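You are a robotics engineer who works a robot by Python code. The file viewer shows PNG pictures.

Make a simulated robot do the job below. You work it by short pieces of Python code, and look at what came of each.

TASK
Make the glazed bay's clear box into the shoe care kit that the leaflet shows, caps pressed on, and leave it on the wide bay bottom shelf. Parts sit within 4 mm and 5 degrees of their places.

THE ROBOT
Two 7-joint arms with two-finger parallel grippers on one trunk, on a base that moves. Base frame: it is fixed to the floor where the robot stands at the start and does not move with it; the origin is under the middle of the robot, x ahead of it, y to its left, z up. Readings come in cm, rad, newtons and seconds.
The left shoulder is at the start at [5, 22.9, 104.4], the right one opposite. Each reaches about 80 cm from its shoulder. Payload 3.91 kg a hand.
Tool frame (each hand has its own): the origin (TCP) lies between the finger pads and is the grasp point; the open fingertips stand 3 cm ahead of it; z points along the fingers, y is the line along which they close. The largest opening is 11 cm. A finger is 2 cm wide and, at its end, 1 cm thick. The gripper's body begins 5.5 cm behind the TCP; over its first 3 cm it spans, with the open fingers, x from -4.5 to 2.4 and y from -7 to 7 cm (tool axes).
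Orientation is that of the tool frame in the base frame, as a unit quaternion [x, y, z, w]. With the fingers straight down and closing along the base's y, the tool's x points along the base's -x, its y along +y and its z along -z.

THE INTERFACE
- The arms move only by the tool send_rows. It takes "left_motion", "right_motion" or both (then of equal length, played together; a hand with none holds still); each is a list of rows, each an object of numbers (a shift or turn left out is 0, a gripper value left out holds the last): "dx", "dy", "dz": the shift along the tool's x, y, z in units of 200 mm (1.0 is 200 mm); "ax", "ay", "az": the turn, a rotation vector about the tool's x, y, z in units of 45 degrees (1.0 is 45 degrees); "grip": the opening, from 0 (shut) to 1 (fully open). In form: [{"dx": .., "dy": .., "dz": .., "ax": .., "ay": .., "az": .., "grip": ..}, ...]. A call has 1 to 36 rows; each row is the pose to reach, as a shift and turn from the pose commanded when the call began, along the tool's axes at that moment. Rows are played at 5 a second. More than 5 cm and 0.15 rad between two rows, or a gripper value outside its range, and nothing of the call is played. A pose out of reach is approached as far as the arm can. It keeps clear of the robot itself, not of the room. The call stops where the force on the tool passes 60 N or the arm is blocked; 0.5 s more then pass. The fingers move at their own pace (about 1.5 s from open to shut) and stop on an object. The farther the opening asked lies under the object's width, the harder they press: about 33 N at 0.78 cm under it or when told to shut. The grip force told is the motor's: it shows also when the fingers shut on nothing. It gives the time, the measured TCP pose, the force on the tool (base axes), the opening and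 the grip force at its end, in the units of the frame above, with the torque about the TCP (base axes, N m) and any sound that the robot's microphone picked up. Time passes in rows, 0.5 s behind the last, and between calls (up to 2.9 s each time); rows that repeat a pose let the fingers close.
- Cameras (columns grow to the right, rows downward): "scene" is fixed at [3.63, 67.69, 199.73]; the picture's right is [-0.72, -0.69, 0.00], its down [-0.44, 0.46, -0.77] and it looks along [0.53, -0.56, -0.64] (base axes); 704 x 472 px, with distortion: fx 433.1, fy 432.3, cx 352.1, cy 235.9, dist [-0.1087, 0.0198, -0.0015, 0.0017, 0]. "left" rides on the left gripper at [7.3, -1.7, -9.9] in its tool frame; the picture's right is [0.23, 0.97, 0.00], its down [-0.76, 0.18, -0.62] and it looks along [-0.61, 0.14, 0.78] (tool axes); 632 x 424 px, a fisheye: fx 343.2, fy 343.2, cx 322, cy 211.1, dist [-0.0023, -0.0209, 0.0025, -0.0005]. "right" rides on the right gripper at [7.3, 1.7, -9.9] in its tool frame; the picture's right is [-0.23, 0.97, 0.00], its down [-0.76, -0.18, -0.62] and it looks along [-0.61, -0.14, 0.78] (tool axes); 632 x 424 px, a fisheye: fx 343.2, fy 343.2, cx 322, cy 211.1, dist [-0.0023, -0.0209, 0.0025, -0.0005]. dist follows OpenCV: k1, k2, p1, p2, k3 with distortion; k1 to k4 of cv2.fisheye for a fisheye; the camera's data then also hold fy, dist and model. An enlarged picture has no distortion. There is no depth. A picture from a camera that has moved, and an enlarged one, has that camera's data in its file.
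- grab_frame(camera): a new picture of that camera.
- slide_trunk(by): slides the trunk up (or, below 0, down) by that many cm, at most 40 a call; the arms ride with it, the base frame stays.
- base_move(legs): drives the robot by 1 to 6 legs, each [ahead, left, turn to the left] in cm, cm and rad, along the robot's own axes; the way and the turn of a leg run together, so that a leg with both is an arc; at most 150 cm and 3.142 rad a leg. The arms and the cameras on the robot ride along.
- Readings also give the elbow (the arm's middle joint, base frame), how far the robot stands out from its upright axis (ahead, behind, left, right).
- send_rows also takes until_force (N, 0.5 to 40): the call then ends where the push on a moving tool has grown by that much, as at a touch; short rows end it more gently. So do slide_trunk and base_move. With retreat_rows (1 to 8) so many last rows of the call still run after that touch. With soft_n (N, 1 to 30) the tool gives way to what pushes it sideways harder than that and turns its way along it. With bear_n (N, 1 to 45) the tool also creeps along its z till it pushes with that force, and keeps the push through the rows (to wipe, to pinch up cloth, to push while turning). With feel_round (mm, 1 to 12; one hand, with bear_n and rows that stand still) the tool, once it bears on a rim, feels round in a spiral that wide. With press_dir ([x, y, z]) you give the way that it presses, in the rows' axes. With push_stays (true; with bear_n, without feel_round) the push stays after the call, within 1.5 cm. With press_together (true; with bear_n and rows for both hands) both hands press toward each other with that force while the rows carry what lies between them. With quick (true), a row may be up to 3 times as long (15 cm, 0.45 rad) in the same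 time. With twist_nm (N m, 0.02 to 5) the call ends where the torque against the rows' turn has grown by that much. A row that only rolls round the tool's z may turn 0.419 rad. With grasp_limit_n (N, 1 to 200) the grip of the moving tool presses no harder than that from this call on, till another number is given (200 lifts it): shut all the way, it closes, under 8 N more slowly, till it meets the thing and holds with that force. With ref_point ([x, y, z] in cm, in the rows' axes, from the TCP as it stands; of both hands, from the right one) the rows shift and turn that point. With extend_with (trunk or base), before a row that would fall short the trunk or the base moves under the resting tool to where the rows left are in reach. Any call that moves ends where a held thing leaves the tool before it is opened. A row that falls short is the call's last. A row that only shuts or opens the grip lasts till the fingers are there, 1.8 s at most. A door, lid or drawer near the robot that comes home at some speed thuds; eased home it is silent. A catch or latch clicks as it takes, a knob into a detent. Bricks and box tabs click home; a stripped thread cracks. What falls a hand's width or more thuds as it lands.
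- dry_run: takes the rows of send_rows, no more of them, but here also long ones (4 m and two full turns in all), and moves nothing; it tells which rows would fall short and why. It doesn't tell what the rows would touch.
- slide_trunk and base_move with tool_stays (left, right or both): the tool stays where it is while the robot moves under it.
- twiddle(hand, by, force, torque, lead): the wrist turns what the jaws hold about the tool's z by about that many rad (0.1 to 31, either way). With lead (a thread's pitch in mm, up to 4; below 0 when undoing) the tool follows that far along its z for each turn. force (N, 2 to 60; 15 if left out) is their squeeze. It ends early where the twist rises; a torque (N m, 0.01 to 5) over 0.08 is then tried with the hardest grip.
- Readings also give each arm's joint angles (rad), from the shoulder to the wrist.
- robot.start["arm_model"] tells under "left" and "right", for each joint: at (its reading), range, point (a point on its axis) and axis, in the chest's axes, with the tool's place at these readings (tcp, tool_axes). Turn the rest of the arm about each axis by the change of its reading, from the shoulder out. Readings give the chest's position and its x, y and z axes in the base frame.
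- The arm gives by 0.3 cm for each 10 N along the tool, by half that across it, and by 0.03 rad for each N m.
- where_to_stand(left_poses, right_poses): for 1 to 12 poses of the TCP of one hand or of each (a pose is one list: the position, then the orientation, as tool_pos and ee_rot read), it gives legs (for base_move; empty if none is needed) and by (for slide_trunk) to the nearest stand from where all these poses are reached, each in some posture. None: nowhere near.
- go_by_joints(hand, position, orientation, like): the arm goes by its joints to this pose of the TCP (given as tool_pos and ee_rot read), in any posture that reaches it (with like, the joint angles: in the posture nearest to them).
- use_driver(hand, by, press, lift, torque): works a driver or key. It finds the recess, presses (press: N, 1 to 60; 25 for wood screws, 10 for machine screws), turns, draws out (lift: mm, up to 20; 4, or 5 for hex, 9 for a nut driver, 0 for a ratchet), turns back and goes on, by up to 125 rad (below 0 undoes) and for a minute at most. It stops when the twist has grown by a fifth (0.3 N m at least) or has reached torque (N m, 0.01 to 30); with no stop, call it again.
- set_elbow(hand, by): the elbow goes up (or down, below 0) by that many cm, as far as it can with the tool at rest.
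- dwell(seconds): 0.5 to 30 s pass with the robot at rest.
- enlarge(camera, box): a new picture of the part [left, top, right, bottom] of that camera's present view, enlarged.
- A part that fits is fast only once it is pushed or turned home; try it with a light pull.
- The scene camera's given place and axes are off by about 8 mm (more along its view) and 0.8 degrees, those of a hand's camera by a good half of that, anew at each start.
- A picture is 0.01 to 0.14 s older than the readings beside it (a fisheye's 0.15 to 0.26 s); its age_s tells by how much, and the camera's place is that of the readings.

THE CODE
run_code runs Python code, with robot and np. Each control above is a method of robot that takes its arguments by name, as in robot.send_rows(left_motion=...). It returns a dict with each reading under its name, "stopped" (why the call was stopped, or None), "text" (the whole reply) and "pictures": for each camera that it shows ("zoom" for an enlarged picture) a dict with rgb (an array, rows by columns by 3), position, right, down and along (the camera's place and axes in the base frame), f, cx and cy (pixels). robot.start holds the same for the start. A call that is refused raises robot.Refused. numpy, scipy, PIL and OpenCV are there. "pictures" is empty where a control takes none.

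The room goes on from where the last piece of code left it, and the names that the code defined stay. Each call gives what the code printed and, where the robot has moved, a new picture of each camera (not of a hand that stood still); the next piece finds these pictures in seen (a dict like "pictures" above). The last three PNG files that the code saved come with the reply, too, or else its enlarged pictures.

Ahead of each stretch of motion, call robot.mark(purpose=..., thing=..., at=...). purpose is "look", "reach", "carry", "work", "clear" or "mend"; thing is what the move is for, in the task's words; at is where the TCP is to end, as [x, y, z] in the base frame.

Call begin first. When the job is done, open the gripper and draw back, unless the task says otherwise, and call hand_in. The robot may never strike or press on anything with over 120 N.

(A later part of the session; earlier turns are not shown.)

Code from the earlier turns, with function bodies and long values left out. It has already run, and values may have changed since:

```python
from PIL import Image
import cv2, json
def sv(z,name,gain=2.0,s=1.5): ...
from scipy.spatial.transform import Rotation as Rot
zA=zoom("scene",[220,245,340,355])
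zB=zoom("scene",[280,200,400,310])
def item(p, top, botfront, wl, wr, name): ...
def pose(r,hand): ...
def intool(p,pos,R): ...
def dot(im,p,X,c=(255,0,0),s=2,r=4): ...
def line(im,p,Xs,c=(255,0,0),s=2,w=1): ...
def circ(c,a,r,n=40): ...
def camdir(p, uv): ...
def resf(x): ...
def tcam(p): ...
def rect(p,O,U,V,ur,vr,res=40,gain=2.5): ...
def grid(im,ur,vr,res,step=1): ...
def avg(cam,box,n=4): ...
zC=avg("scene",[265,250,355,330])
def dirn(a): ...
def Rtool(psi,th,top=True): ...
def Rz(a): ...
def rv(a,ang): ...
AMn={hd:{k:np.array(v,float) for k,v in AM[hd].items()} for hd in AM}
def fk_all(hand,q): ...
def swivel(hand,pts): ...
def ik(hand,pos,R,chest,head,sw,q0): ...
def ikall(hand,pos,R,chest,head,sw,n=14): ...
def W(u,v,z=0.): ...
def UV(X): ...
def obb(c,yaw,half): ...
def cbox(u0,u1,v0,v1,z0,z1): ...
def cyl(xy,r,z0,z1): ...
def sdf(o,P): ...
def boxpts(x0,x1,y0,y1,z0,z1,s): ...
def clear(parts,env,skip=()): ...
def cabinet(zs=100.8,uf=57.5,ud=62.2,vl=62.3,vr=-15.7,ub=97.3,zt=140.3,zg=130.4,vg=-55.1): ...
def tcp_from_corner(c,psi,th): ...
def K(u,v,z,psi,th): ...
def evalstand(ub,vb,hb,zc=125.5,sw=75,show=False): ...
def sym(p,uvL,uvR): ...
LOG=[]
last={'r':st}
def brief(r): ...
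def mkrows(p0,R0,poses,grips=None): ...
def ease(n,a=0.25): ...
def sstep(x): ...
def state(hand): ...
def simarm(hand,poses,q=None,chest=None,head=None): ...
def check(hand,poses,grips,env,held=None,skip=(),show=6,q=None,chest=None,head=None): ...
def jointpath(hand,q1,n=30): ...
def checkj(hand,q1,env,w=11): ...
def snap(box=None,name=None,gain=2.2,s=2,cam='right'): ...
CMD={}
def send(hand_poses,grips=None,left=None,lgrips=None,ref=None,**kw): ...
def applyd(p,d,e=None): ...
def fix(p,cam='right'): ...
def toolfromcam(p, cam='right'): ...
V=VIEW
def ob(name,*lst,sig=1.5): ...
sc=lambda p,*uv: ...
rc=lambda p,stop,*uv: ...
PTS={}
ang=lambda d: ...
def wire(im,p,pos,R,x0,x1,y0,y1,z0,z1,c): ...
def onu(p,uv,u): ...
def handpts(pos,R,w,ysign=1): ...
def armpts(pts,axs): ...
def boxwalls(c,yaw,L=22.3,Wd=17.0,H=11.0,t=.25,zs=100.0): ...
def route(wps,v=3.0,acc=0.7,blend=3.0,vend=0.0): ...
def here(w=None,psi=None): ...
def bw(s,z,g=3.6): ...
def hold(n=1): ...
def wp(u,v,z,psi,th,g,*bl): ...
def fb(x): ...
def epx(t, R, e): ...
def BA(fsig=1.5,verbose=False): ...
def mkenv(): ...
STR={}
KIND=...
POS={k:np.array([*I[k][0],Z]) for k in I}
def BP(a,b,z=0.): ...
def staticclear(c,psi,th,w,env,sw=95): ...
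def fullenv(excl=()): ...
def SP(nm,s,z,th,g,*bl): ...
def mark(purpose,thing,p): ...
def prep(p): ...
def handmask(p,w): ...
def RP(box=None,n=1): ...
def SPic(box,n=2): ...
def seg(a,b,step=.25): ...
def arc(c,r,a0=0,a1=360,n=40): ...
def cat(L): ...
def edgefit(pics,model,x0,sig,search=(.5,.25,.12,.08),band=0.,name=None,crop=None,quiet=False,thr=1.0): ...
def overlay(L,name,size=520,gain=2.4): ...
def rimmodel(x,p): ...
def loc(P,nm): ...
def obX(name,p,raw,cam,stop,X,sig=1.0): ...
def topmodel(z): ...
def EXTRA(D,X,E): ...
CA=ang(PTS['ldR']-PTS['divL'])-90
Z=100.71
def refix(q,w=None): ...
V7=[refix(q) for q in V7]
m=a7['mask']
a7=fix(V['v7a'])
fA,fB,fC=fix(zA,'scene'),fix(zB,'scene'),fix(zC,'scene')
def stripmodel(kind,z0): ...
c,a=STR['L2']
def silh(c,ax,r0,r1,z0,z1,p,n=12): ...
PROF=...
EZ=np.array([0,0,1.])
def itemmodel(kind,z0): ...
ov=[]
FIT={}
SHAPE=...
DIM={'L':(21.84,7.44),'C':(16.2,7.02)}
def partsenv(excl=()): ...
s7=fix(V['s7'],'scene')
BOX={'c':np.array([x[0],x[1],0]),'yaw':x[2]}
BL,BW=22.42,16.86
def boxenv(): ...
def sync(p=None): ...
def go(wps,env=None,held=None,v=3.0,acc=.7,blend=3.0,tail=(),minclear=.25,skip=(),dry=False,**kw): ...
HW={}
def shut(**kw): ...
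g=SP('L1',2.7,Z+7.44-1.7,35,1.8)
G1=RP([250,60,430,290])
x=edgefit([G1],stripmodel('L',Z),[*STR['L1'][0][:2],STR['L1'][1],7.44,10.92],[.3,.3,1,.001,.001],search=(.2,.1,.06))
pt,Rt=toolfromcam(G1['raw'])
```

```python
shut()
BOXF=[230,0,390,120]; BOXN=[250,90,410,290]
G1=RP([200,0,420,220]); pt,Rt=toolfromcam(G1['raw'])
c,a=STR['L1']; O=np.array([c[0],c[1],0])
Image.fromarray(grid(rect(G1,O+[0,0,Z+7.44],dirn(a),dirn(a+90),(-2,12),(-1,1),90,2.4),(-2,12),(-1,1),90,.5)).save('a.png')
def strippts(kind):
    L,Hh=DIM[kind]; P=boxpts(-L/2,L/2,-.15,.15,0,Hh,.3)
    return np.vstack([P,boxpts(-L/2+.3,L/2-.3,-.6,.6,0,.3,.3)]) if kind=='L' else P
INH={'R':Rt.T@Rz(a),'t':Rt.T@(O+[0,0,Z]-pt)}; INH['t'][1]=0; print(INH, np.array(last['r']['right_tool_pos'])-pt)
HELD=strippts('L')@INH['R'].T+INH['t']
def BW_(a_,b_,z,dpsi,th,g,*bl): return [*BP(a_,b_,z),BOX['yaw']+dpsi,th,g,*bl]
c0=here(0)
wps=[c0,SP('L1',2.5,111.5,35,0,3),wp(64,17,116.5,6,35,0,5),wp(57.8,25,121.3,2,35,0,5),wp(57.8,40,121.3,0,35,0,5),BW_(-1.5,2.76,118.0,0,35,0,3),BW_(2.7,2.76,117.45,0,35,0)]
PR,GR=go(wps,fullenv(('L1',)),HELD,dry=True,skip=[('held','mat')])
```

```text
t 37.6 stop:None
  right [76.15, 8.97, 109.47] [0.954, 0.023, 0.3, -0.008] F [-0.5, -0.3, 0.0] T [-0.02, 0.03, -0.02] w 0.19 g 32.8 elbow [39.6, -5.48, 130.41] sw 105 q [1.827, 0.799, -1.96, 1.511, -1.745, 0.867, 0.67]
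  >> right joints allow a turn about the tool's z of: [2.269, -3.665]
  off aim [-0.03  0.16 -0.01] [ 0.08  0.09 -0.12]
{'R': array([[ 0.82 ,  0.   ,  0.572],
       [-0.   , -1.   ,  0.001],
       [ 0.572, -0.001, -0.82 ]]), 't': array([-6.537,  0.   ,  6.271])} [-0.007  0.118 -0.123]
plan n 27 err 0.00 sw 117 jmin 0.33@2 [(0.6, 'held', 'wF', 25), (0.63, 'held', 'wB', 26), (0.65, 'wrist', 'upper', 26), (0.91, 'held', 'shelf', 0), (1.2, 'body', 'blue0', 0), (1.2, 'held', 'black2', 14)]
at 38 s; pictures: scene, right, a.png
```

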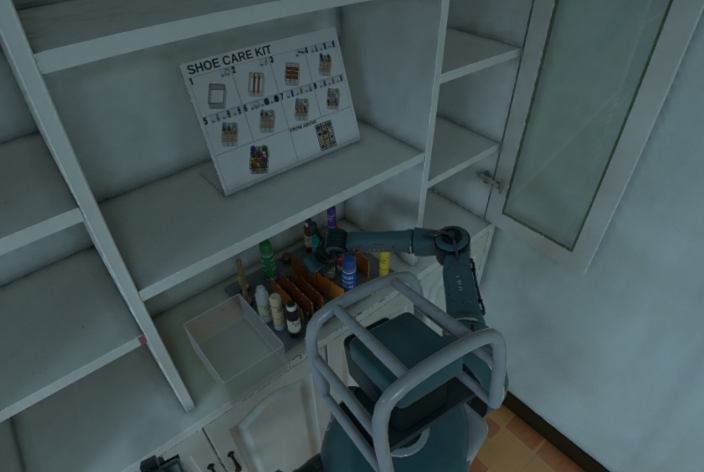

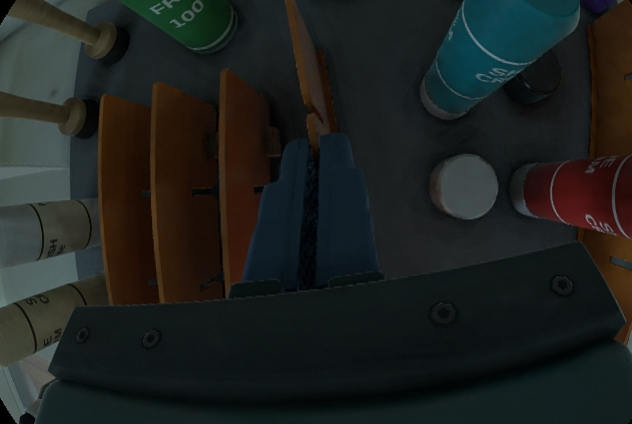

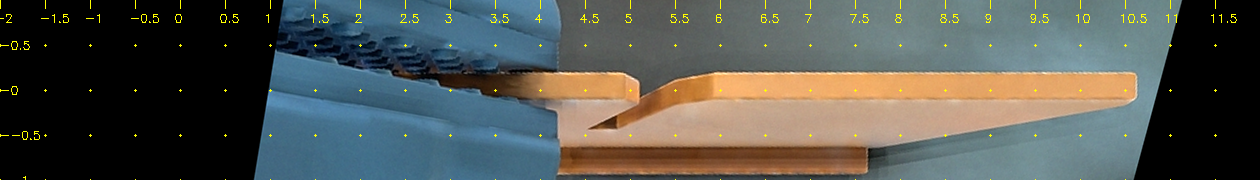

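```python
wps[-1][2]=117.35
mark("carry","long divider strip",tcp_from_corner(BP(2.7,2.76,106.0),BOX['yaw'],35)[0])
go(wps,fullenv(('L1',)),HELD,skip=[('held','mat'),('held','shelf')])
A1=RP([200,0,420,220]); A2=RP([380,0,631,260]); A3=RP([100,0,300,300])
S1=SPic([165,265,295,395]); sv(S1,'b.png',2.4,1.5)
x=edgefit([A1,A2,A3],rimmodel,[*BOX['c'][:2],BOX['yaw'],BL,BW],[.3,.3,1,.001,.1],band=.27,search=(.35,.2,.1,.08),name='a.png'); print(UV([x[0],x[1],0]),x[2]-CA)
```

```text
plan n 27 err 0.00 sw 117 jmin 0.33@2 [(0.51, 'held', 'wF', 25), (0.53, 'held', 'wB', 26), (0.71, 'wrist', 'upper', 26), (1.2, 'body', 'blue0', 0), (1.2, 'held', 'black2', 14), (1.22, 'cam', 'upper', 18)]
t 43.3 stop:None
  right [73.66, 43.38, 120.51] [0.952, -0.052, 0.301, 0.016] F [-0.7, -1.0, -0.9] T [-0.01, 0.0, 0.01] w 0.19 g 33.1 elbow [47.43, 18.96, 137.77] sw 117 q [2.0, -0.07, -1.819, 1.211, -1.665, 1.29, 1.318]
  >> right joints allow a turn about the tool's z of: [1.745, -4.189]
  off aim [ 0.16 -0.1   0.13] [ 0.04 -0.09 -0.15]
fit [71.678 41.092 -5.925 22.42  16.776] n [50, 66, 38] inl 0.96
[66.938 48.432  0.   ] 0.13770604190983704
at 43 s; pictures: scene, right, b.png, a.png
```

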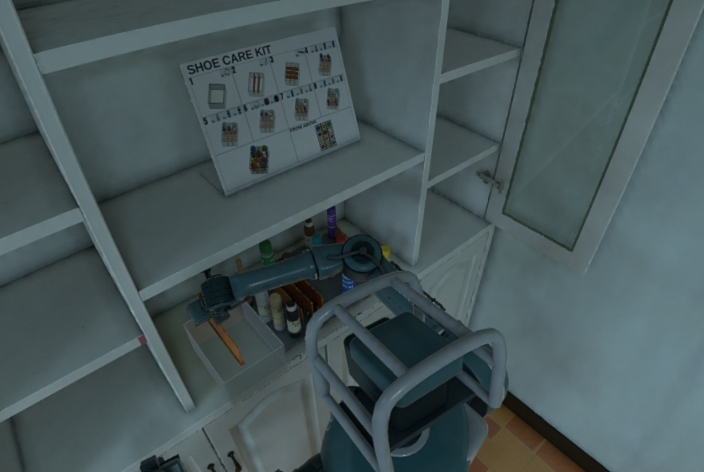

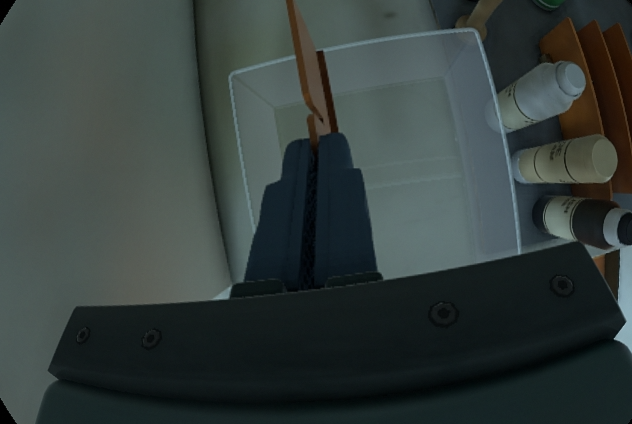

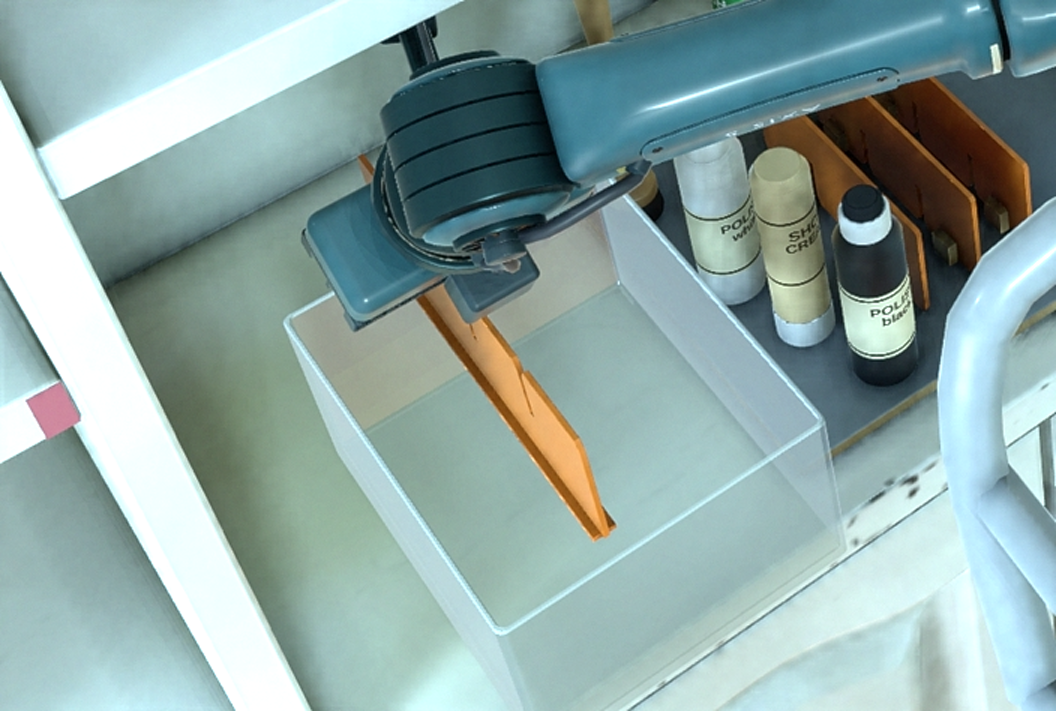

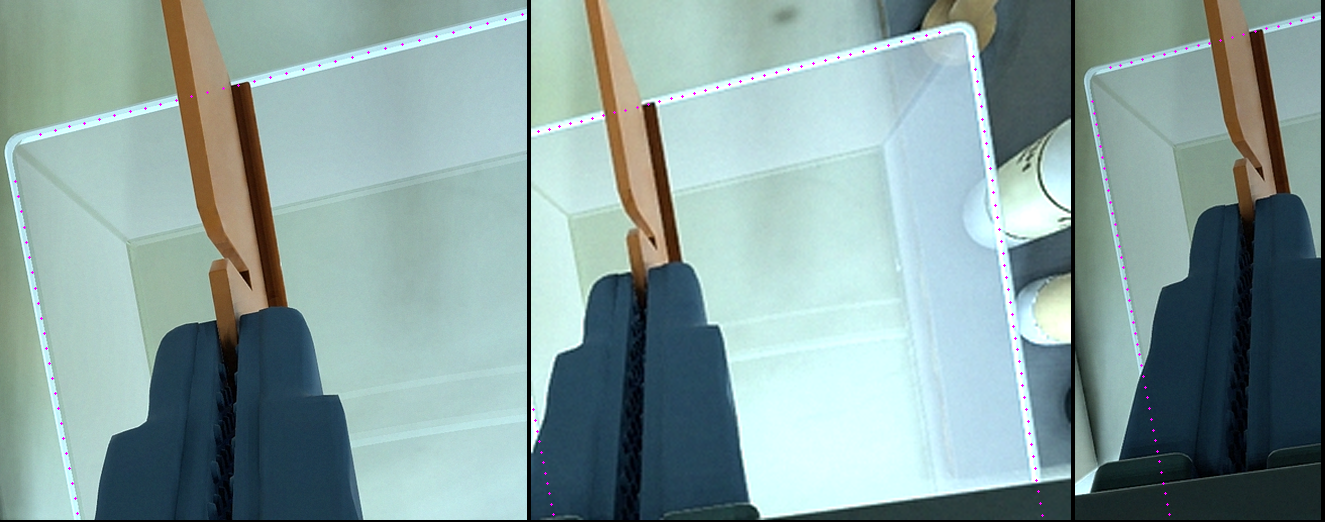

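```python
pt,Rt=toolfromcam(A1['raw']); print('pic-read',pt-np.array(last['r']['right_tool_pos']))
So=pt+Rt@INH['t']; SR=Rt@INH['R']
im1=grid(rect(A1,So+SR[:,2]*7.44,SR[:,0],SR[:,1],(-2,12),(-1,1),90,2.4),(-2,12),(-1,1),90,.5)
im2=grid(rect(S1,So+SR[:,1]*.15,SR[:,0],SR[:,2],(-12,2),(-1,8.5),90,2.4),(-12,2),(-1,8.5),90,1)
Image.fromarray(np.vstack([im1,cv2.resize(im2,(im1.shape[1],im2.shape[0]//2))])).save('a.png')
xj=edgefit([A1,A2,A3,S1],rimmodel,[*BOX['c'][:2],BOX['yaw'],BL,BW,111],[.3,.3,1,.2,.2,.3],band=.27,search=(.35,.2,.1,.08)); print(UV([xj[0],xj[1],0]))
for hh in(110.85,111.0):
    x1=edgefit([A1,A2,A3],rimmodel,[*BOX['c'][:2],BOX['yaw'],BL,BW,hh],[.3,.3,1,.001,.2,.0001],band=.27,search=(.35,.2,.1,.08),quiet=True)
    x2=edgefit([S1],rimmodel,[*BOX['c'][:2],BOX['yaw'],BL,BW,hh],[.3,.3,1,.2,.2,.0001],band=.27,search=(.35,.2,.1,.08),quiet=True)
    for x in(x1,x2): print(hh,'strip in box',((So-[x[0],x[1],0])@Rz(x[2])).round(2),'yaw %.2f'%(ang(SR[:,0])-x[2]),x[3:5].round(2))
print('pitch',np.degrees(SR[2,0]),'roll',np.degrees(SR[2,1]))
```

```text
pic-read [ 0.077  0.03  -0.029]
fit [ 71.391  40.997  -5.982  22.75   16.853 111.247] n [49, 63, 37, 160] inl 0.93
[66.663 48.307  0.   ]
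110.85 strip in box [ -0.     2.52 111.59] yaw -0.11 [22.42 16.9 ]
110.85 strip in box [  0.18   2.73 111.59] yaw 0.04 [22.52 16.93]
111.0 strip in box [  0.06   2.52 111.59] yaw -0.12 [22.42 16.78]
111.0 strip in box [  0.3    2.7  111.59] yaw 0.04 [22.48 16.9 ]
pitch 0.21278563083740776 roll -0.005690510929905571
at 43 s; pictures: a.png
```

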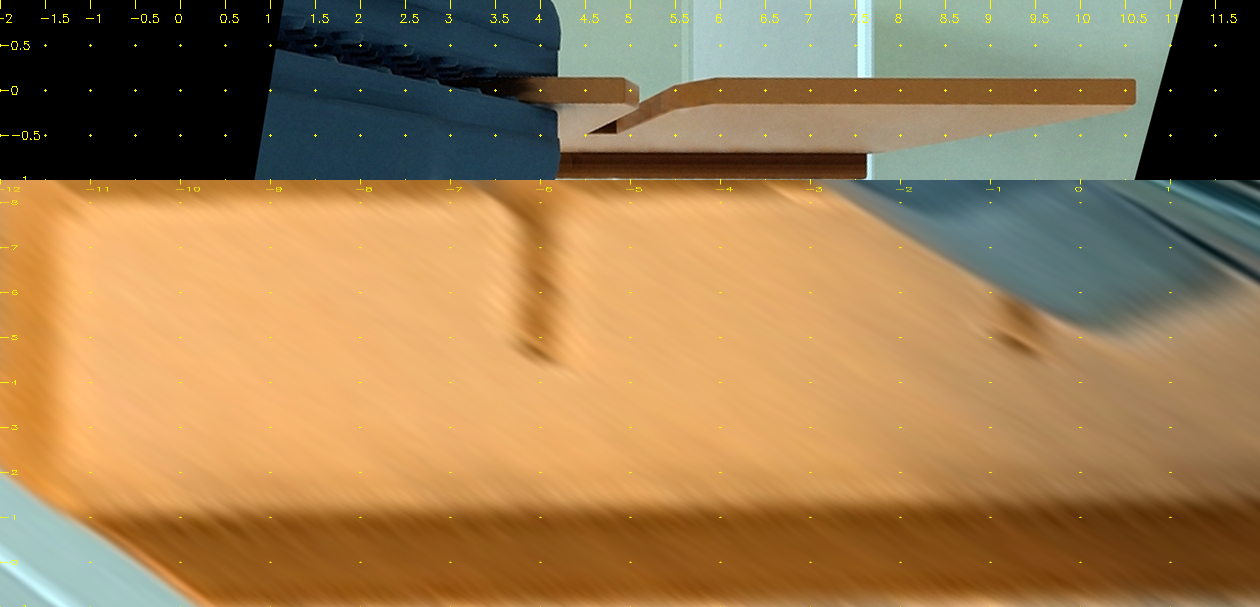

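```python
BH=110.92; BL,BW=22.46,16.85
def rimfit(pics,name=None,quiet=True,hh=None):
    x=edgefit(pics,rimmodel,[*BOX['c'][:2],BOX['yaw'],BL,BW,hh or BH],[.3,.3,1,.001,.15,.0001],band=.27,search=(.35,.2,.1,.08),quiet=quiet,name=name)
    print('box',UV([x[0],x[1],0])[:2].round(2),'yaw %.2f W %.2f'%(x[2]-CA,x[4])); return x
def objpose(O,R): Rt=R@INH['R'].T; return np.array(O,float)-Rt@INH['t'],Rt
def poly(keys,ns):
    """straight pieces between tool poses, ns rows each (piece-wise even)"""
    out=[]; p0,R0=CMD['right']
    for (p1,R1),n in zip(keys,ns):
        w=Rot.from_matrix(R0.T@R1).as_rotvec(); S_=n if np.ndim(n) else (np.arange(n)+1)/n
        out+=[(p0+(p1-p0)*s,R0@Rot.from_rotvec(w*s).as_matrix()) for s in S_]; p0,R0=p1,R1
    return out
x=rimfit([A1,A2,A3]); BOX={'c':np.array([x[0],x[1],0]),'yaw':x[2]}
sync(A1['raw']); Rb=Rz(BOX['yaw'])
PR=poly([objpose(BP(-.04,2.76,111.35),Rb),objpose(BP(-.04,2.76,100.75),Rb)],[2,20])
r=send(PR,until_force=4)
A1=RP([200,0,420,220]); A2=RP([380,0,631,260]); A3=RP([100,0,300,300])
x=rimfit([A1,A2,A3],'a.png')
def inbox(x,raw):
    pt,Rt=toolfromcam(raw); So=pt+Rt@INH['t']; SR=Rt@INH['R']; Rb=Rz(x[2]); L=Rb.T@SR
    print('held in box',((So-[x[0],x[1],0])@Rb).round(2),'yaw %.2f pitch %.2f roll %.2f'%(ang(L[:,0]),np.degrees(SR[2,0]),np.degrees(SR[2,1])),'pic-read',(pt-last['r']['right_tool_pos']).round(2)); return So,SR
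So,SR=inbox(x,A1['raw'])
Image.fromarray(grid(rect(A1,So+SR[:,2]*7.44,SR[:,0],SR[:,1],(-2,12),(-1,1),90,2.4),(-2,12),(-1,1),90,.5)).save('b.png')
```

```text
box [66.95 48.43] yaw 0.13 W 16.84
t 48.4 stop:None
  right [73.51, 43.81, 109.5] [0.953, -0.053, 0.298, 0.014] F [0.0, 0.0, -0.6] T [-0.03, -0.01, 0.02] w 0.19 g 32.7 elbow [49.18, 19.3, 133.11] sw 118 q [1.852, -0.096, -1.958, 1.274, -1.799, 1.147, 1.487]
  >> right joints allow a turn about the tool's z of: [1.571, -4.363]
  off aim [-0.2   0.15 -0.13] [ 0.34  0.12 -0.33]
box [66.7  48.43] yaw -0.28 W 16.47
held in box [ -0.07   2.93 100.58] yaw 0.15 pitch -0.08 roll 0.22 pic-read [-0.04  0.01 -0.04]
at 48 s; pictures: scene, right, a.png, b.png
```

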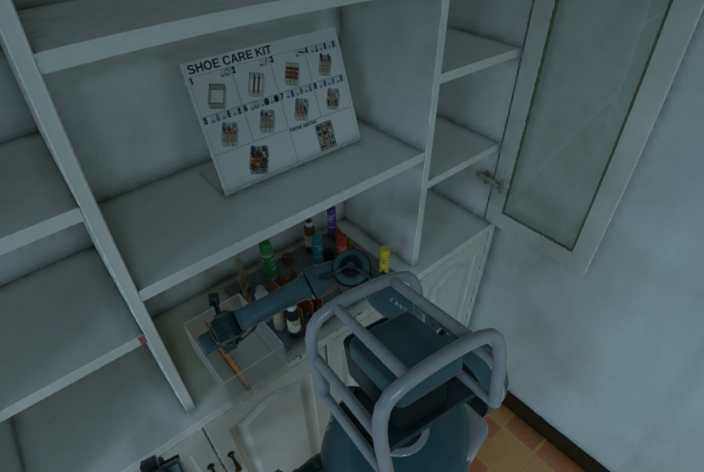

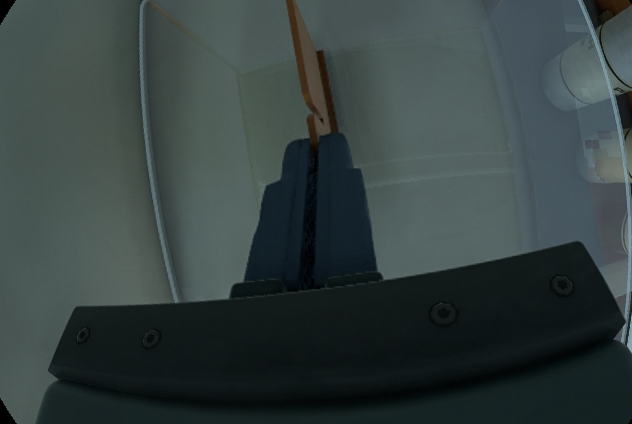

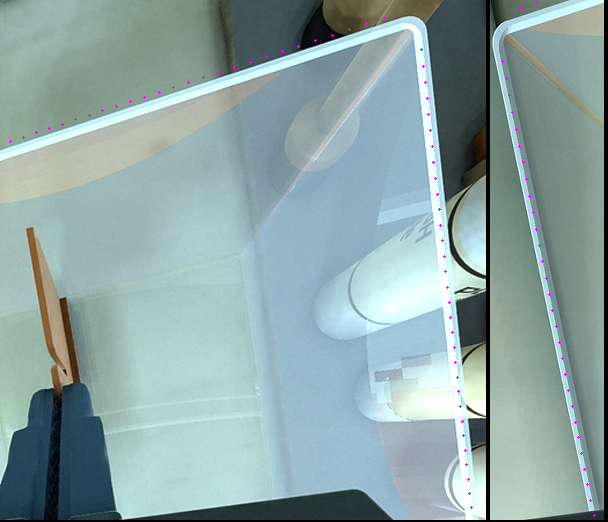

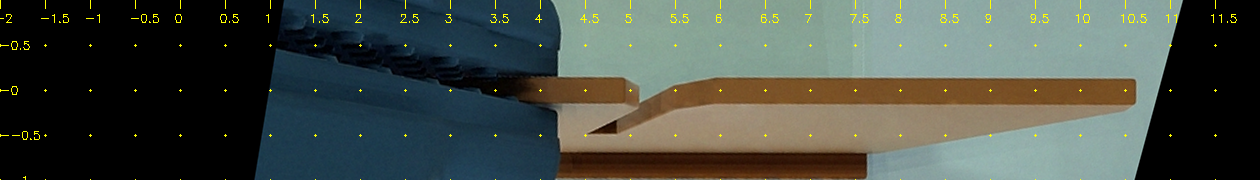

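```python
BL,BW=22.5,16.9
def rimfit(pics,name=None,hh=None,x0=None):
    x=edgefit(pics,rimmodel,x0 if x0 is not None else [*BOX['c'][:2],BOX['yaw'],BL,BW,hh or BH],[.3,.3,1,.001,.001,.25],band=.25,search=(.7,.35,.2,.1,.08),quiet=True,name=name)
    print('box',UV([x[0],x[1],0])[:2].round(2),'yaw %.2f rim z %.2f'%(x[2]-CA,x[5])); return x
def inbox(x,raw):
    pt,Rt=toolfromcam(raw); So=pt+Rt@INH['t']; SR=Rt@INH['R']; Rb=Rz(x[2]); L=Rb.T@SR; q=(So-[x[0],x[1],x[5]-111])@Rb
    print('held in box (rim=111)',q.round(2),'yaw %.2f pitch %.2f roll %.2f'%(ang(L[:,0]),np.degrees(SR[2,0]),np.degrees(SR[2,1])),'pic-read',(pt-last['r']['right_tool_pos']).round(2)); return So,SR
A4=RP([100,0,480,60])
x=rimfit([A1,A2,A3,A4],'a.png'); So,SR=inbox(x,A1['raw'])
S1=SPic([175,285,295,395]); xs=rimfit([S1])
sv(SPic([205,335,275,400]),'b.png',2.4,1.2)
```

```text
box [66.62 48.39] yaw -0.14 rim z 110.66
held in box (rim=111) [  0.01   2.98 100.92] yaw 0.01 pitch -0.08 roll 0.22 pic-read [-0.04  0.01 -0.04]
box [66.75 48.23] yaw -0.04 rim z 110.96
at 48 s; pictures: a.png, b.png
```

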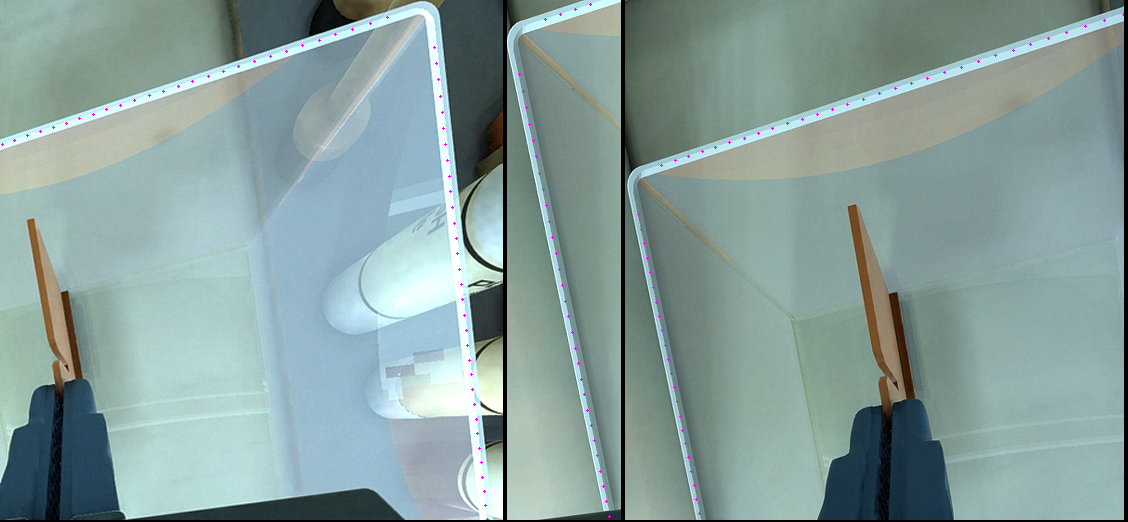

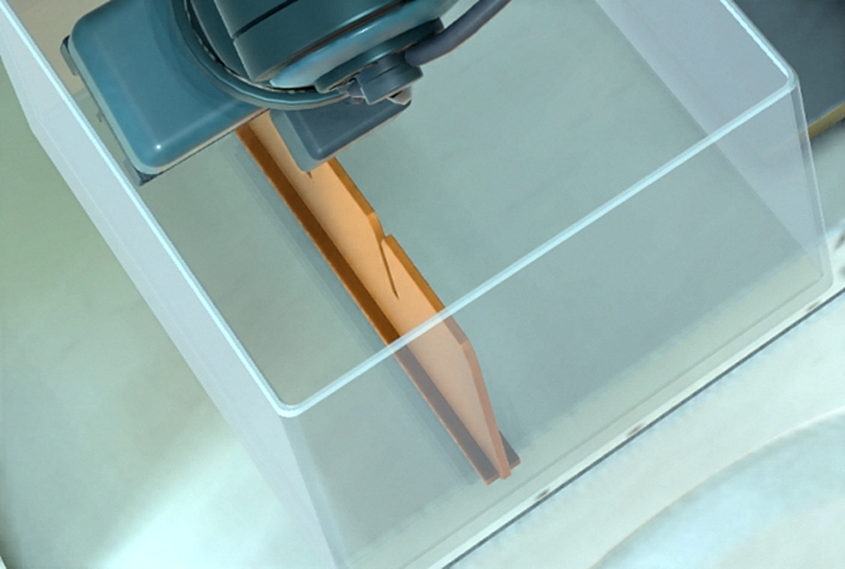

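```python
sync(A1['raw']); p,R=CMD['right']; dv=Rz(BOX['yaw'])[:,1]
PR=poly([(p-.22*dv+[0,0,-.1],R),(p-.22*dv+[0,0,-1.0],R)],[2,9])
r=send(PR,until_force=3)
A1=RP([200,0,420,220]); A2=RP([380,0,631,260]); A3=RP([100,0,300,300]); A4=RP([100,0,480,60])
x=rimfit([A1,A2,A3,A4]); So,SR=inbox(x,A1['raw']); print(So)
Image.fromarray(grid(rect(A1,So+SR[:,2]*7.44,SR[:,0],SR[:,1],(-2,12),(-1,1),90,2.4),(-2,12),(-1,1),90,.5)).save('b.png')
```

```text
t 50.9 stop:stopped in row 10 (right hand): the force on the tool changed by as much as was asked; the commanded pose now lies on the row's line, as far along as the tool got
  right [73.53, 43.67, 109.05] [0.953, -0.053, 0.298, 0.014] F [-0.2, -0.6, -0.4] T [0.02, -0.05, -0.01] w 0.19 g 32.5 elbow [49.08, 19.07, 132.76] sw 119 q [1.845, -0.091, -1.967, 1.283, -1.813, 1.14, 1.497]
  >> right joints allow a turn about the tool's z of: [1.571, -4.363]
  >> stopped in row 10 (right hand): the force on the tool changed by as much as was asked; the commanded pose now lies on the row's line, as far along as the tool got
  off aim [0.08 0.07 0.59] [ 0.11  0.06 -0.07]
box [66.6  48.35] yaw -0.14 rim z 110.84
held in box (rim=111) [ -0.02   2.85 100.25] yaw 0.12 pitch 0.11 roll 0.27 pic-read [-0.16 -0.02 -0.07]
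[ 71.626  43.874 100.094]
at 51 s; pictures: scene, right, b.png
```

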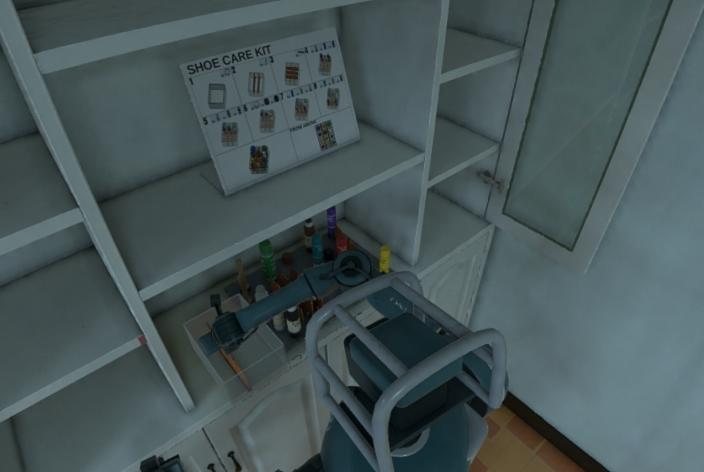

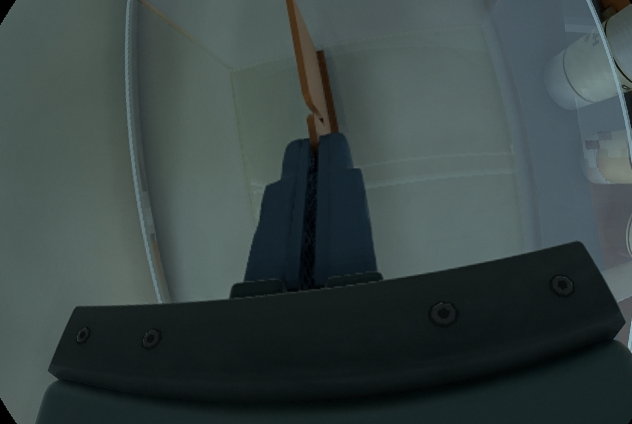

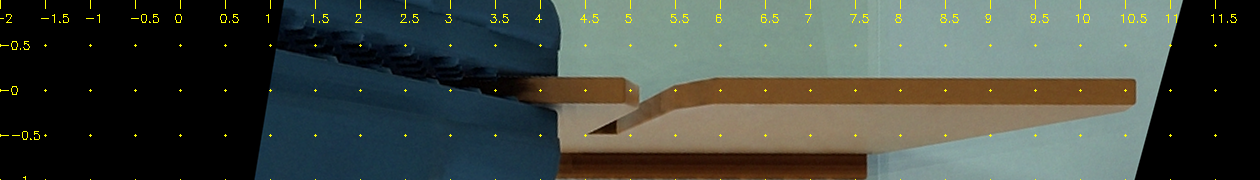

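```python
BOX={'c':W(66.7,48.38),'yaw':CA-.05}; BH=110.9; ZF=100.2
def send(hand_poses,grips=None,K=0.25,**kw):
    p0,R0=CMD['right']
    r=robot.send_rows(right_motion=mkrows(p0,R0,hand_poses,grips),**kw)
    last['r']={**last['r'],**{k:v for k,v in r.items() if k not in('pictures','text')}}; LOG.append(dict(last['r'])); L=last['r']
    p,R=state('right')[:2]; pa,Ra=hand_poses[-1]; dp=p-pa; dw=Rot.from_matrix(R@Ra.T).as_rotvec()
    if r['stopped'] is None and not any(k in kw for k in('bear_n','soft_n')) and np.linalg.norm(dp)<1.0:
        k=K if np.linalg.norm(L['right_force'])<2.5 else 0; CMD['right']=(pa+k*dp,Rot.from_rotvec(k*dw).as_matrix()@Ra)
    else: CMD['right']=(p,R)
    print('t %.1f'%L['t'],'corner',UV(p+R@[-1,0,3]).round(2),'off',UV(dp).round(2),np.degrees(dw).round(1),'F',L['right_force'],'T',L['right_ft_torque'],'w',L['right_width'],'g',L['right_grip_force'],'sw %.0f'%swivel('right',fk_all('right',L['right_joint angles'])[0]),'chest z',L['chest position'][2])
    known=('t:','left_','right_','trunk travel','robot x','stands out','chest ','right joints allow','left joints allow')
    for ln in r['text'].split('\n'):
        if ln.strip() and not ln.startswith(known): print('  >>',ln)
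    return r
def release(w,thing):
    mark("clear",thing,CMD['right'][0]); r=send(hold(1),[w]); HW['w']=0; return r
pm,Rm=state('right')[:2]; pt,Rt=toolfromcam(A1['raw']); CMD['right']=((pm+pt)/2,Rm)
STR['L1']=(BP(0,2.85),BOX['yaw'],ZF)
release(1.7,"long divider strip")
c0=here(1.7); g=SP('L2',-2.7,Z+7.44-1.7,30,1.6)
wps=[c0,[c0[0]-1,c0[1],113,c0[3],36,1.7,4],wp(66,42,116.8,0,42,1.7,6),wp(70,12,117.3,-5,42,1.8,5),wp(72,1.2,116,-10,37,1.8,3),SP('L2',-3.2,111.5,30,1.8)]
mark("reach","second long divider strip",tcp_from_corner(g[:3],g[3],g[4])[0])
go(wps,fullenv(),v=3.3)
B1=RP([230,0,430,200]); B2=RP([250,130,430,290]); S1=SPic([175,285,295,395]); sv(S1,'b.png',2.4,1.3)
x=edgefit([B1,B2],stripmodel('L',Z),[*STR['L2'][0][:2],STR['L2'][1],7.44,10.92],[.3,.3,1,.001,.001],search=(.3,.2,.1,.06)); print(loc([x[0],x[1],0],'L2'),x[2]-STR['L2'][1])
c,a=STR['L2']
Image.fromarray(grid(rect(B1,[c[0],c[1],Z+7.44],dirn(a),dirn(a+90),(-4,12),(-1,1),80,2.4),(-4,12),(-1,1),80,.5)).save('a.png')
```

```text
t 51.5 corner [ 69.4   51.19 106.01] off [0.07 0.01 0.02] [-0.  -0.3 -0. ] F [-0.3, 0.0, -0.3] T [-0.01, -0.01, 0.01] w 1.69 g 0.0 sw 119 chest z 125.36
plan n 27 err 0.00 sw 105 jmin 0.30@2 [(0.64, 'finger', 'L1', 1), (1.18, 'finger', 'red0', 23), (1.5, 'body', 'wL', 0), (1.75, 'wrist', 'upper', 20), (2.63, 'fore', 'upper', 20), (2.92, 'finger', 'cream0', 9)]
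t 57.2 corner [ 73.75   0.21 111.64] off [0.22 0.05 0.13] [-0.5 -0.2  0.2] F [-0.2, 0.4, 0.3] T [0.0, 0.0, 0.01] w 1.69 g 0.1 sw 104 chest z 125.42
fit [ 76.196  -8.467 -16.544   7.44   10.92 ] n [26, 13] inl 0.98
[[-0.    0.03  0.  ]] 0.16585343115210804
at 57 s; pictures: scene, right, b.png, a.png
```

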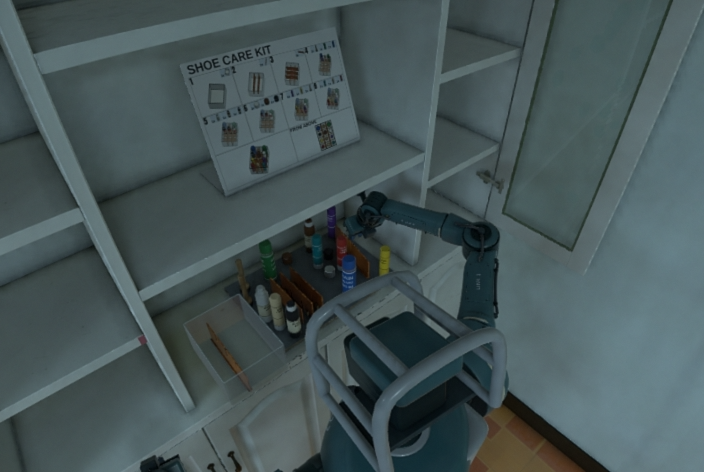

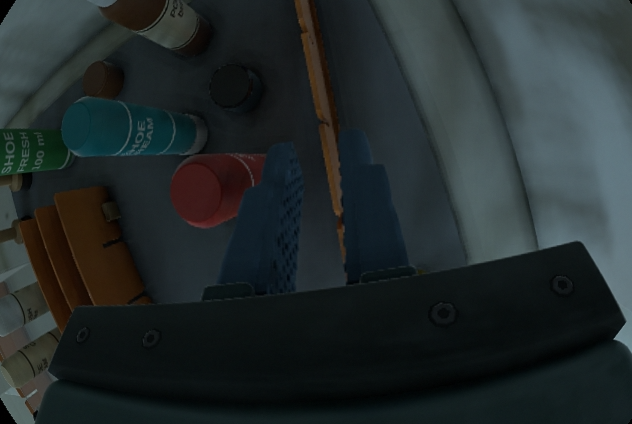

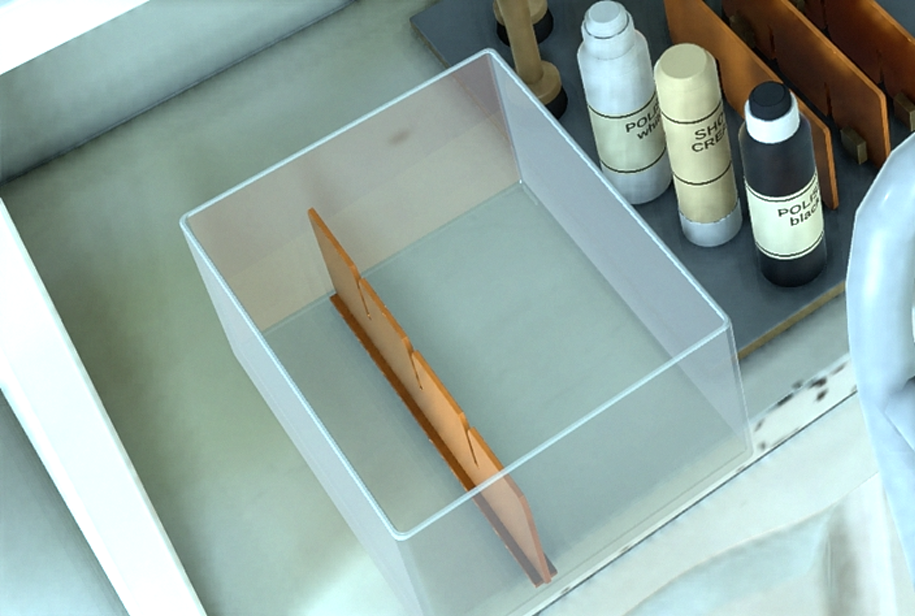

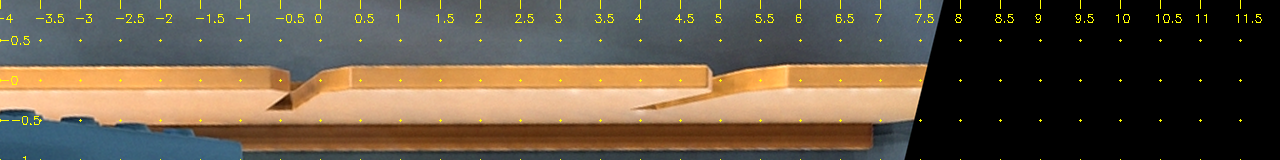

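```python
STR['L2']=(np.array([x[0],x[1],0])-.1*dirn(x[2]),x[2]-.08)
xs=rimfit([S1]); xl=edgefit([S1],stripmodel('L',ZF),[*STR['L1'][0][:2],STR['L1'][1],7.44,10.92],[.3,.3,1,.001,.001],search=(.3,.2,.1,.06)); print('L1 in box (scene)',(np.array([xl[0]-xs[0],xl[1]-xs[1],0])@Rz(xs[2])).round(2),xl[2]-xs[2])
go([here(),SP('L2',-2.75,109.0,30,1.6),SP('L2',-2.7,Z+7.44-1.7,30,1.6)],fullenv(),v=1.6,acc=.5,tail=[0.0])
HW['w']=last['r']['right_width']
G1=RP([200,0,420,220]); G2=RP([100,0,480,60]); pt,Rt=toolfromcam(G1['raw']); c,a=STR['L2']; O=np.array([c[0],c[1],0])
print('pic-read',pt-last['r']['right_tool_pos'],'pic-cmd',pt-CMD['right'][0])
Image.fromarray(np.vstack([grid(rect(q,O+[0,0,Z+7.44],dirn(a),dirn(a+90),(-4,12),(-1,1),80,2.4),(-4,12),(-1,1),80,.5) for q in(G1,G2)])).save('a.png')
```

```text
box [66.75 48.23] yaw -0.05 rim z 110.96
fit [71.751 43.817 -7.174  7.44  10.92 ] n [76] inl 0.70
L1 in box (scene) [-0.03  2.92  0.  ] -1.0576299044341244
plan n 9 err 0.00 sw 107 jmin 0.46@3 [(-0.15, 'finger', 'L2', 8), (1.02, 'finger', 'red0', 1), (1.25, 'body', 'red0', 7), (1.8, 'body', 'yellow0', 7), (1.97, 'body', 'blue0', 7), (3.98, 'flange', 'yellow0', 7)]
Traceback (most recent call last):
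  File "code58", line 4, in <module>
    go([here(),SP('L2',-2.75,109.0,30,1.6),SP('L2',-2.7,Z+7.44-1.7,30,1.6)],fullenv(),v=1.6,acc=.5,tail=[0.0])
    ~~^^^^^^^^^^^^^^^^^^^^^^^^^^^^^^^^^^^^^^^^^^^^^^^^^^^^^^^^^^^^^^^^^^^^^^^^^^^^^^^^^^^^^^^^^^^^^^^^^^^^^^^^
  File "code50", line 34, in go
    if not dry and (err>.1 or (B and B[0][0]<minclear)): raise RuntimeError('plan too tight; nothing moved')
                                                         ^^^^^^^^^^^^^^^^^^^^^^^^^^^^^^^^^^^^^^^^^^^^^^^^^^^
RuntimeError: plan too tight; nothing moved
at 57 s; pictures: none, as the robot has not moved
```

```python
def go(wps,env=None,held=None,v=3.0,acc=.7,blend=3.0,tail=(),minclear=.25,skip=(),dry=False,**kw):
    PR,GR=route(wps,v=v,acc=acc,blend=blend)
    if env is not None: verify(PR,GR,env,held,minclear,skip,dry)
    for g in tail: PR.append(PR[-1]); GR.append(g)
    if dry: return PR,GR
    return send(PR,GR,**kw)
def verify(PR,GR,env,held=None,minclear=.25,skip=(),dry=False):
    sim=simarm('right',PR); best={}; p0,R0=CMD['right']; prev=(p0,R0)
    for i,((p,R),s) in enumerate(zip(PR,sim)):
        w=max(GR[i] if GR is not None else 0,HW.get('w',0))
        for j,(pp,RR_) in enumerate([((p+prev[0])/2,prev[1]@Rot.from_rotvec(Rot.from_matrix(prev[1].T@R).as_rotvec()/2).as_matrix()),(p,R)]):
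            parts=handpts(pp,RR_,w)
            if j: parts.update(armpts(s[1],s[2]))
            if held is not None: parts['held']=(held@RR_.T+pp,0)
            for d,a_,b_ in clear(parts,env,skip):
                if (a_,b_) not in best or d<best[(a_,b_)][0]: best[(a_,b_)]=(d,i)
        prev=(p,R)
    B=sorted([(v_[0],k[0],k[1],v_[1]) for k,v_ in best.items()]); err=max(s[3] for s in sim); lo,hi=AMn['right']['range'].T; Q=np.array([s[0] for s in sim]); jm=np.minimum(Q-lo,hi-Q).min(0)
    print('plan n',len(PR),'err %.2f'%err,'sw',int(sim[-1][4]),'jmin %.2f@%d'%(jm.min(),jm.argmin()+1),B[:6])
    if not dry and (err>.1 or len(PR)>36 or (B and B[0][0]<minclear)): raise RuntimeError('plan too tight; nothing moved')
    return sim
S2=SPic([195,315,265,395],3)
xl=edgefit([S2],stripmodel('L',ZF),[*BP(0,2.7)[:2],BOX['yaw'],7.44,10.92],[.3,.3,.3,.001,.001],search=(.15,.1,.06),name='a.png'); print('L1 in box (scene)',(np.array([xl[0]-xs[0],xl[1]-xs[1],0])@Rz(xs[2])).round(2),xl[2]-xs[2])
Ob=np.array([xs[0],xs[1],0]); Rb=Rz(xs[2])
Image.fromarray(np.vstack([grid(rect(S2,Ob+Rb@[0,2.76,zz],Rb[:,0],Rb[:,1],(-12,12),(-1.2,1.2),54,2.6),(-12,12),(-1.2,1.2),54,1) for zz in(ZF+7.44,ZF+.3)])).save('b.png')
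```

```text
fit [71.701 43.677 -6.368  7.44  10.92 ] n [76] inl 1.00
L1 in box (scene) [-0.07  2.77  0.  ] -0.2512981101147327
at 57 s; pictures: a.png, b.png
```

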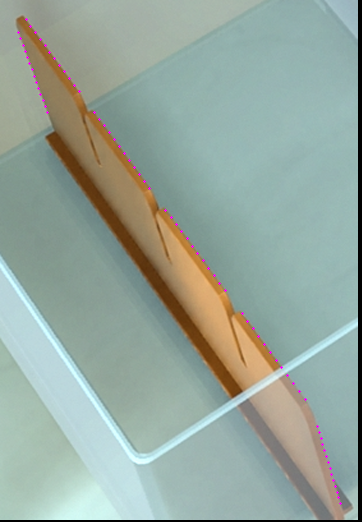

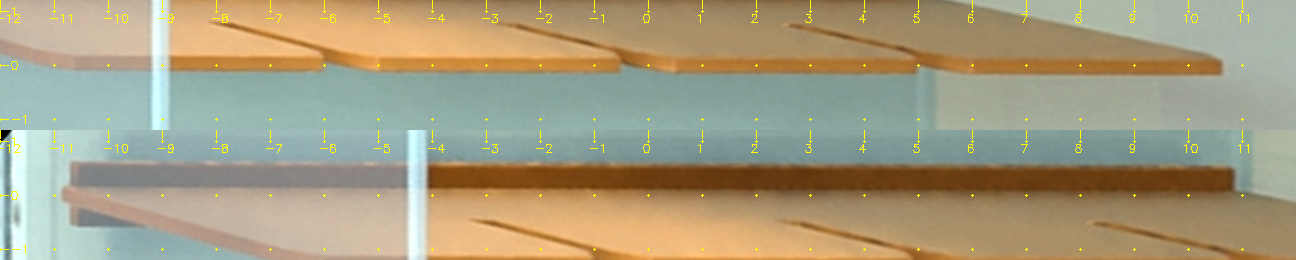

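```python
STR['L1']=(BP(0,2.78),BOX['yaw']-.15,ZF)
go([here(),SP('L2',-2.75,109.0,30,1.6),SP('L2',-2.7,Z+7.44-1.7,30,1.6)],fullenv(),v=1.6,acc=.5,tail=[0.0])
HW['w']=last['r']['right_width']
G1=RP([200,0,420,220]); G2=RP([100,0,480,60]); pt,Rt=toolfromcam(G1['raw']); c,a=STR['L2']; O=np.array([c[0],c[1],0])
print('pic-read',pt-last['r']['right_tool_pos'],'pic-cmd',pt-CMD['right'][0])
Image.fromarray(np.vstack([grid(rect(q,O+[0,0,Z+7.44],dirn(a),dirn(a+90),(-4,12),(-1,1),80,2.4),(-4,12),(-1,1),80,.5) for q in(G1,G2)])).save('a.png')
```

```text
plan n 8 err 0.00 sw 107 jmin 0.46@3 [(0.65, 'finger', 'L2', 4), (1.02, 'finger', 'red0', 1), (1.25, 'body', 'red0', 7), (1.8, 'body', 'yellow0', 7), (1.97, 'body', 'blue0', 7), (3.98, 'flange', 'yellow0', 7)]
t 59.5 corner [ 74.09   0.08 106.62] off [ 0.18 -0.06  0.17] [-0.1  0.1  0.3] F [0.4, 0.8, 1.2] T [0.01, 0.02, -0.02] w 0.22 g 32.7 sw 109 chest z 125.1
pic-read [ 0.011 -0.026  0.032] pic-cmd [ 0.143 -0.083  0.161]
at 60 s; pictures: scene, right, a.png
```

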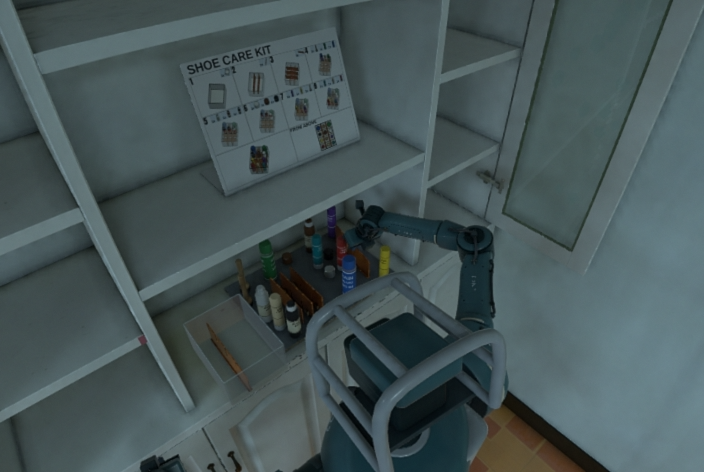

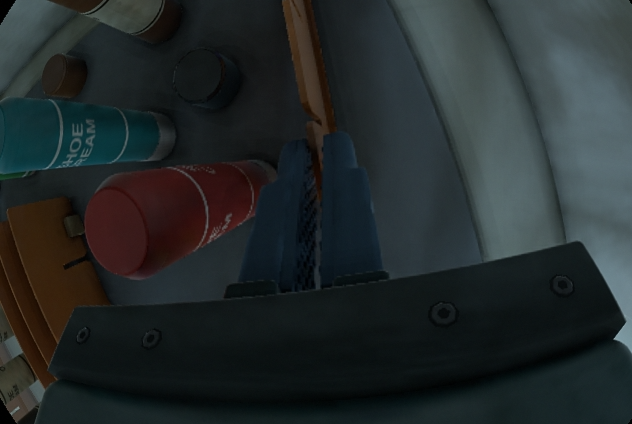

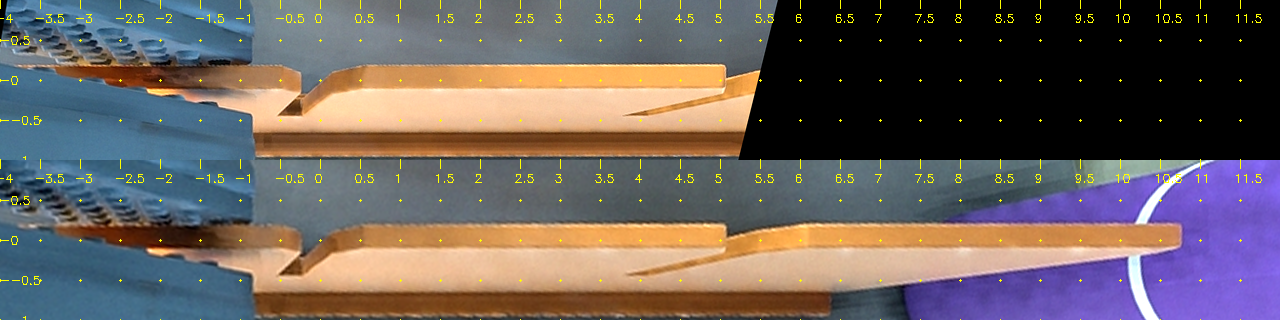

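```python
INH={'R':Rt.T@Rz(a),'t':Rt.T@(O-.03*dirn(a)+[0,0,Z+.15]-pt)}; INH['t'][1]=0; HELD=strippts('L')@INH['R'].T+INH['t']
def cw(O,R,g=0,*bl):
    p,Rt=objpose(O,R); return [*(p+Rt@[-1,0,3]),np.degrees(np.arctan2(Rt[0,1],-Rt[1,1])),np.degrees(np.arctan2(Rt[2,0],-Rt[2,2])),g,*bl]
Rb=Rz(BOX['yaw'])
wps=[here(0),SP('L2',-3,110.5,30,0,2.5),wp(62,2.2,116,-9,30,0,4),wp(56.5,3.5,122.8,-4,30,0,3),wp(56.5,20,123,0,30,0,5),wp(56.8,38,121.5,0,30,0,4),cw(BP(-3,-2.76,112.4),Rb,0,3),cw(BP(0,-2.76,111.6),Rb)]
mark("carry","second long divider strip",objpose(BP(0,-2.76,ZF),Rb)[0])
go(wps,fullenv(('L2',)),HELD,skip=[('held','mat'),('held','shelf')],v=3.2)
def rimpics(): return [RP([200,0,420,220]),RP([380,0,631,260]),RP([60,0,300,300]),RP([100,0,480,60])]
A=rimpics(); x=rimfit(A,'a.png'); So,SR=inbox(x,A[0]['raw'])
Image.fromarray(grid(rect(A[3],So+SR[:,2]*7.44,SR[:,0],SR[:,1],(-4,12),(-1,1),80,2.4),(-4,12),(-1,1),80,.5)).save('b.png')
```

```text
plan n 32 err 0.00 sw 123 jmin 0.42@4 [(0.63, 'held', 'wB', 31), (0.63, 'held', 'wF', 31), (1.27, 'held', 'blue0', 14), (1.31, 'cam', 'upper', 10), (1.38, 'held', 'purple0', 0), (1.4, 'body', 'red0', 0)]
t 66.2 corner [ 64.29  45.63 117.3 ] off [ 0.05 -0.   -0.09] [-0.  -0.3 -0. ] F [-0.2, 0.3, 0.1] T [-0.02, 0.02, 0.0] w 0.21 g 32.8 sw 123 chest z 125.55
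box [66.86 48.36] yaw -0.05 rim z 111.17
held in box (rim=111) [  0.07  -2.91 111.44] yaw 0.02 pitch 0.51 roll 0.08 pic-read [ 0.08 -0.18  0.07]
at 66 s; pictures: scene, right, a.png, b.png
```

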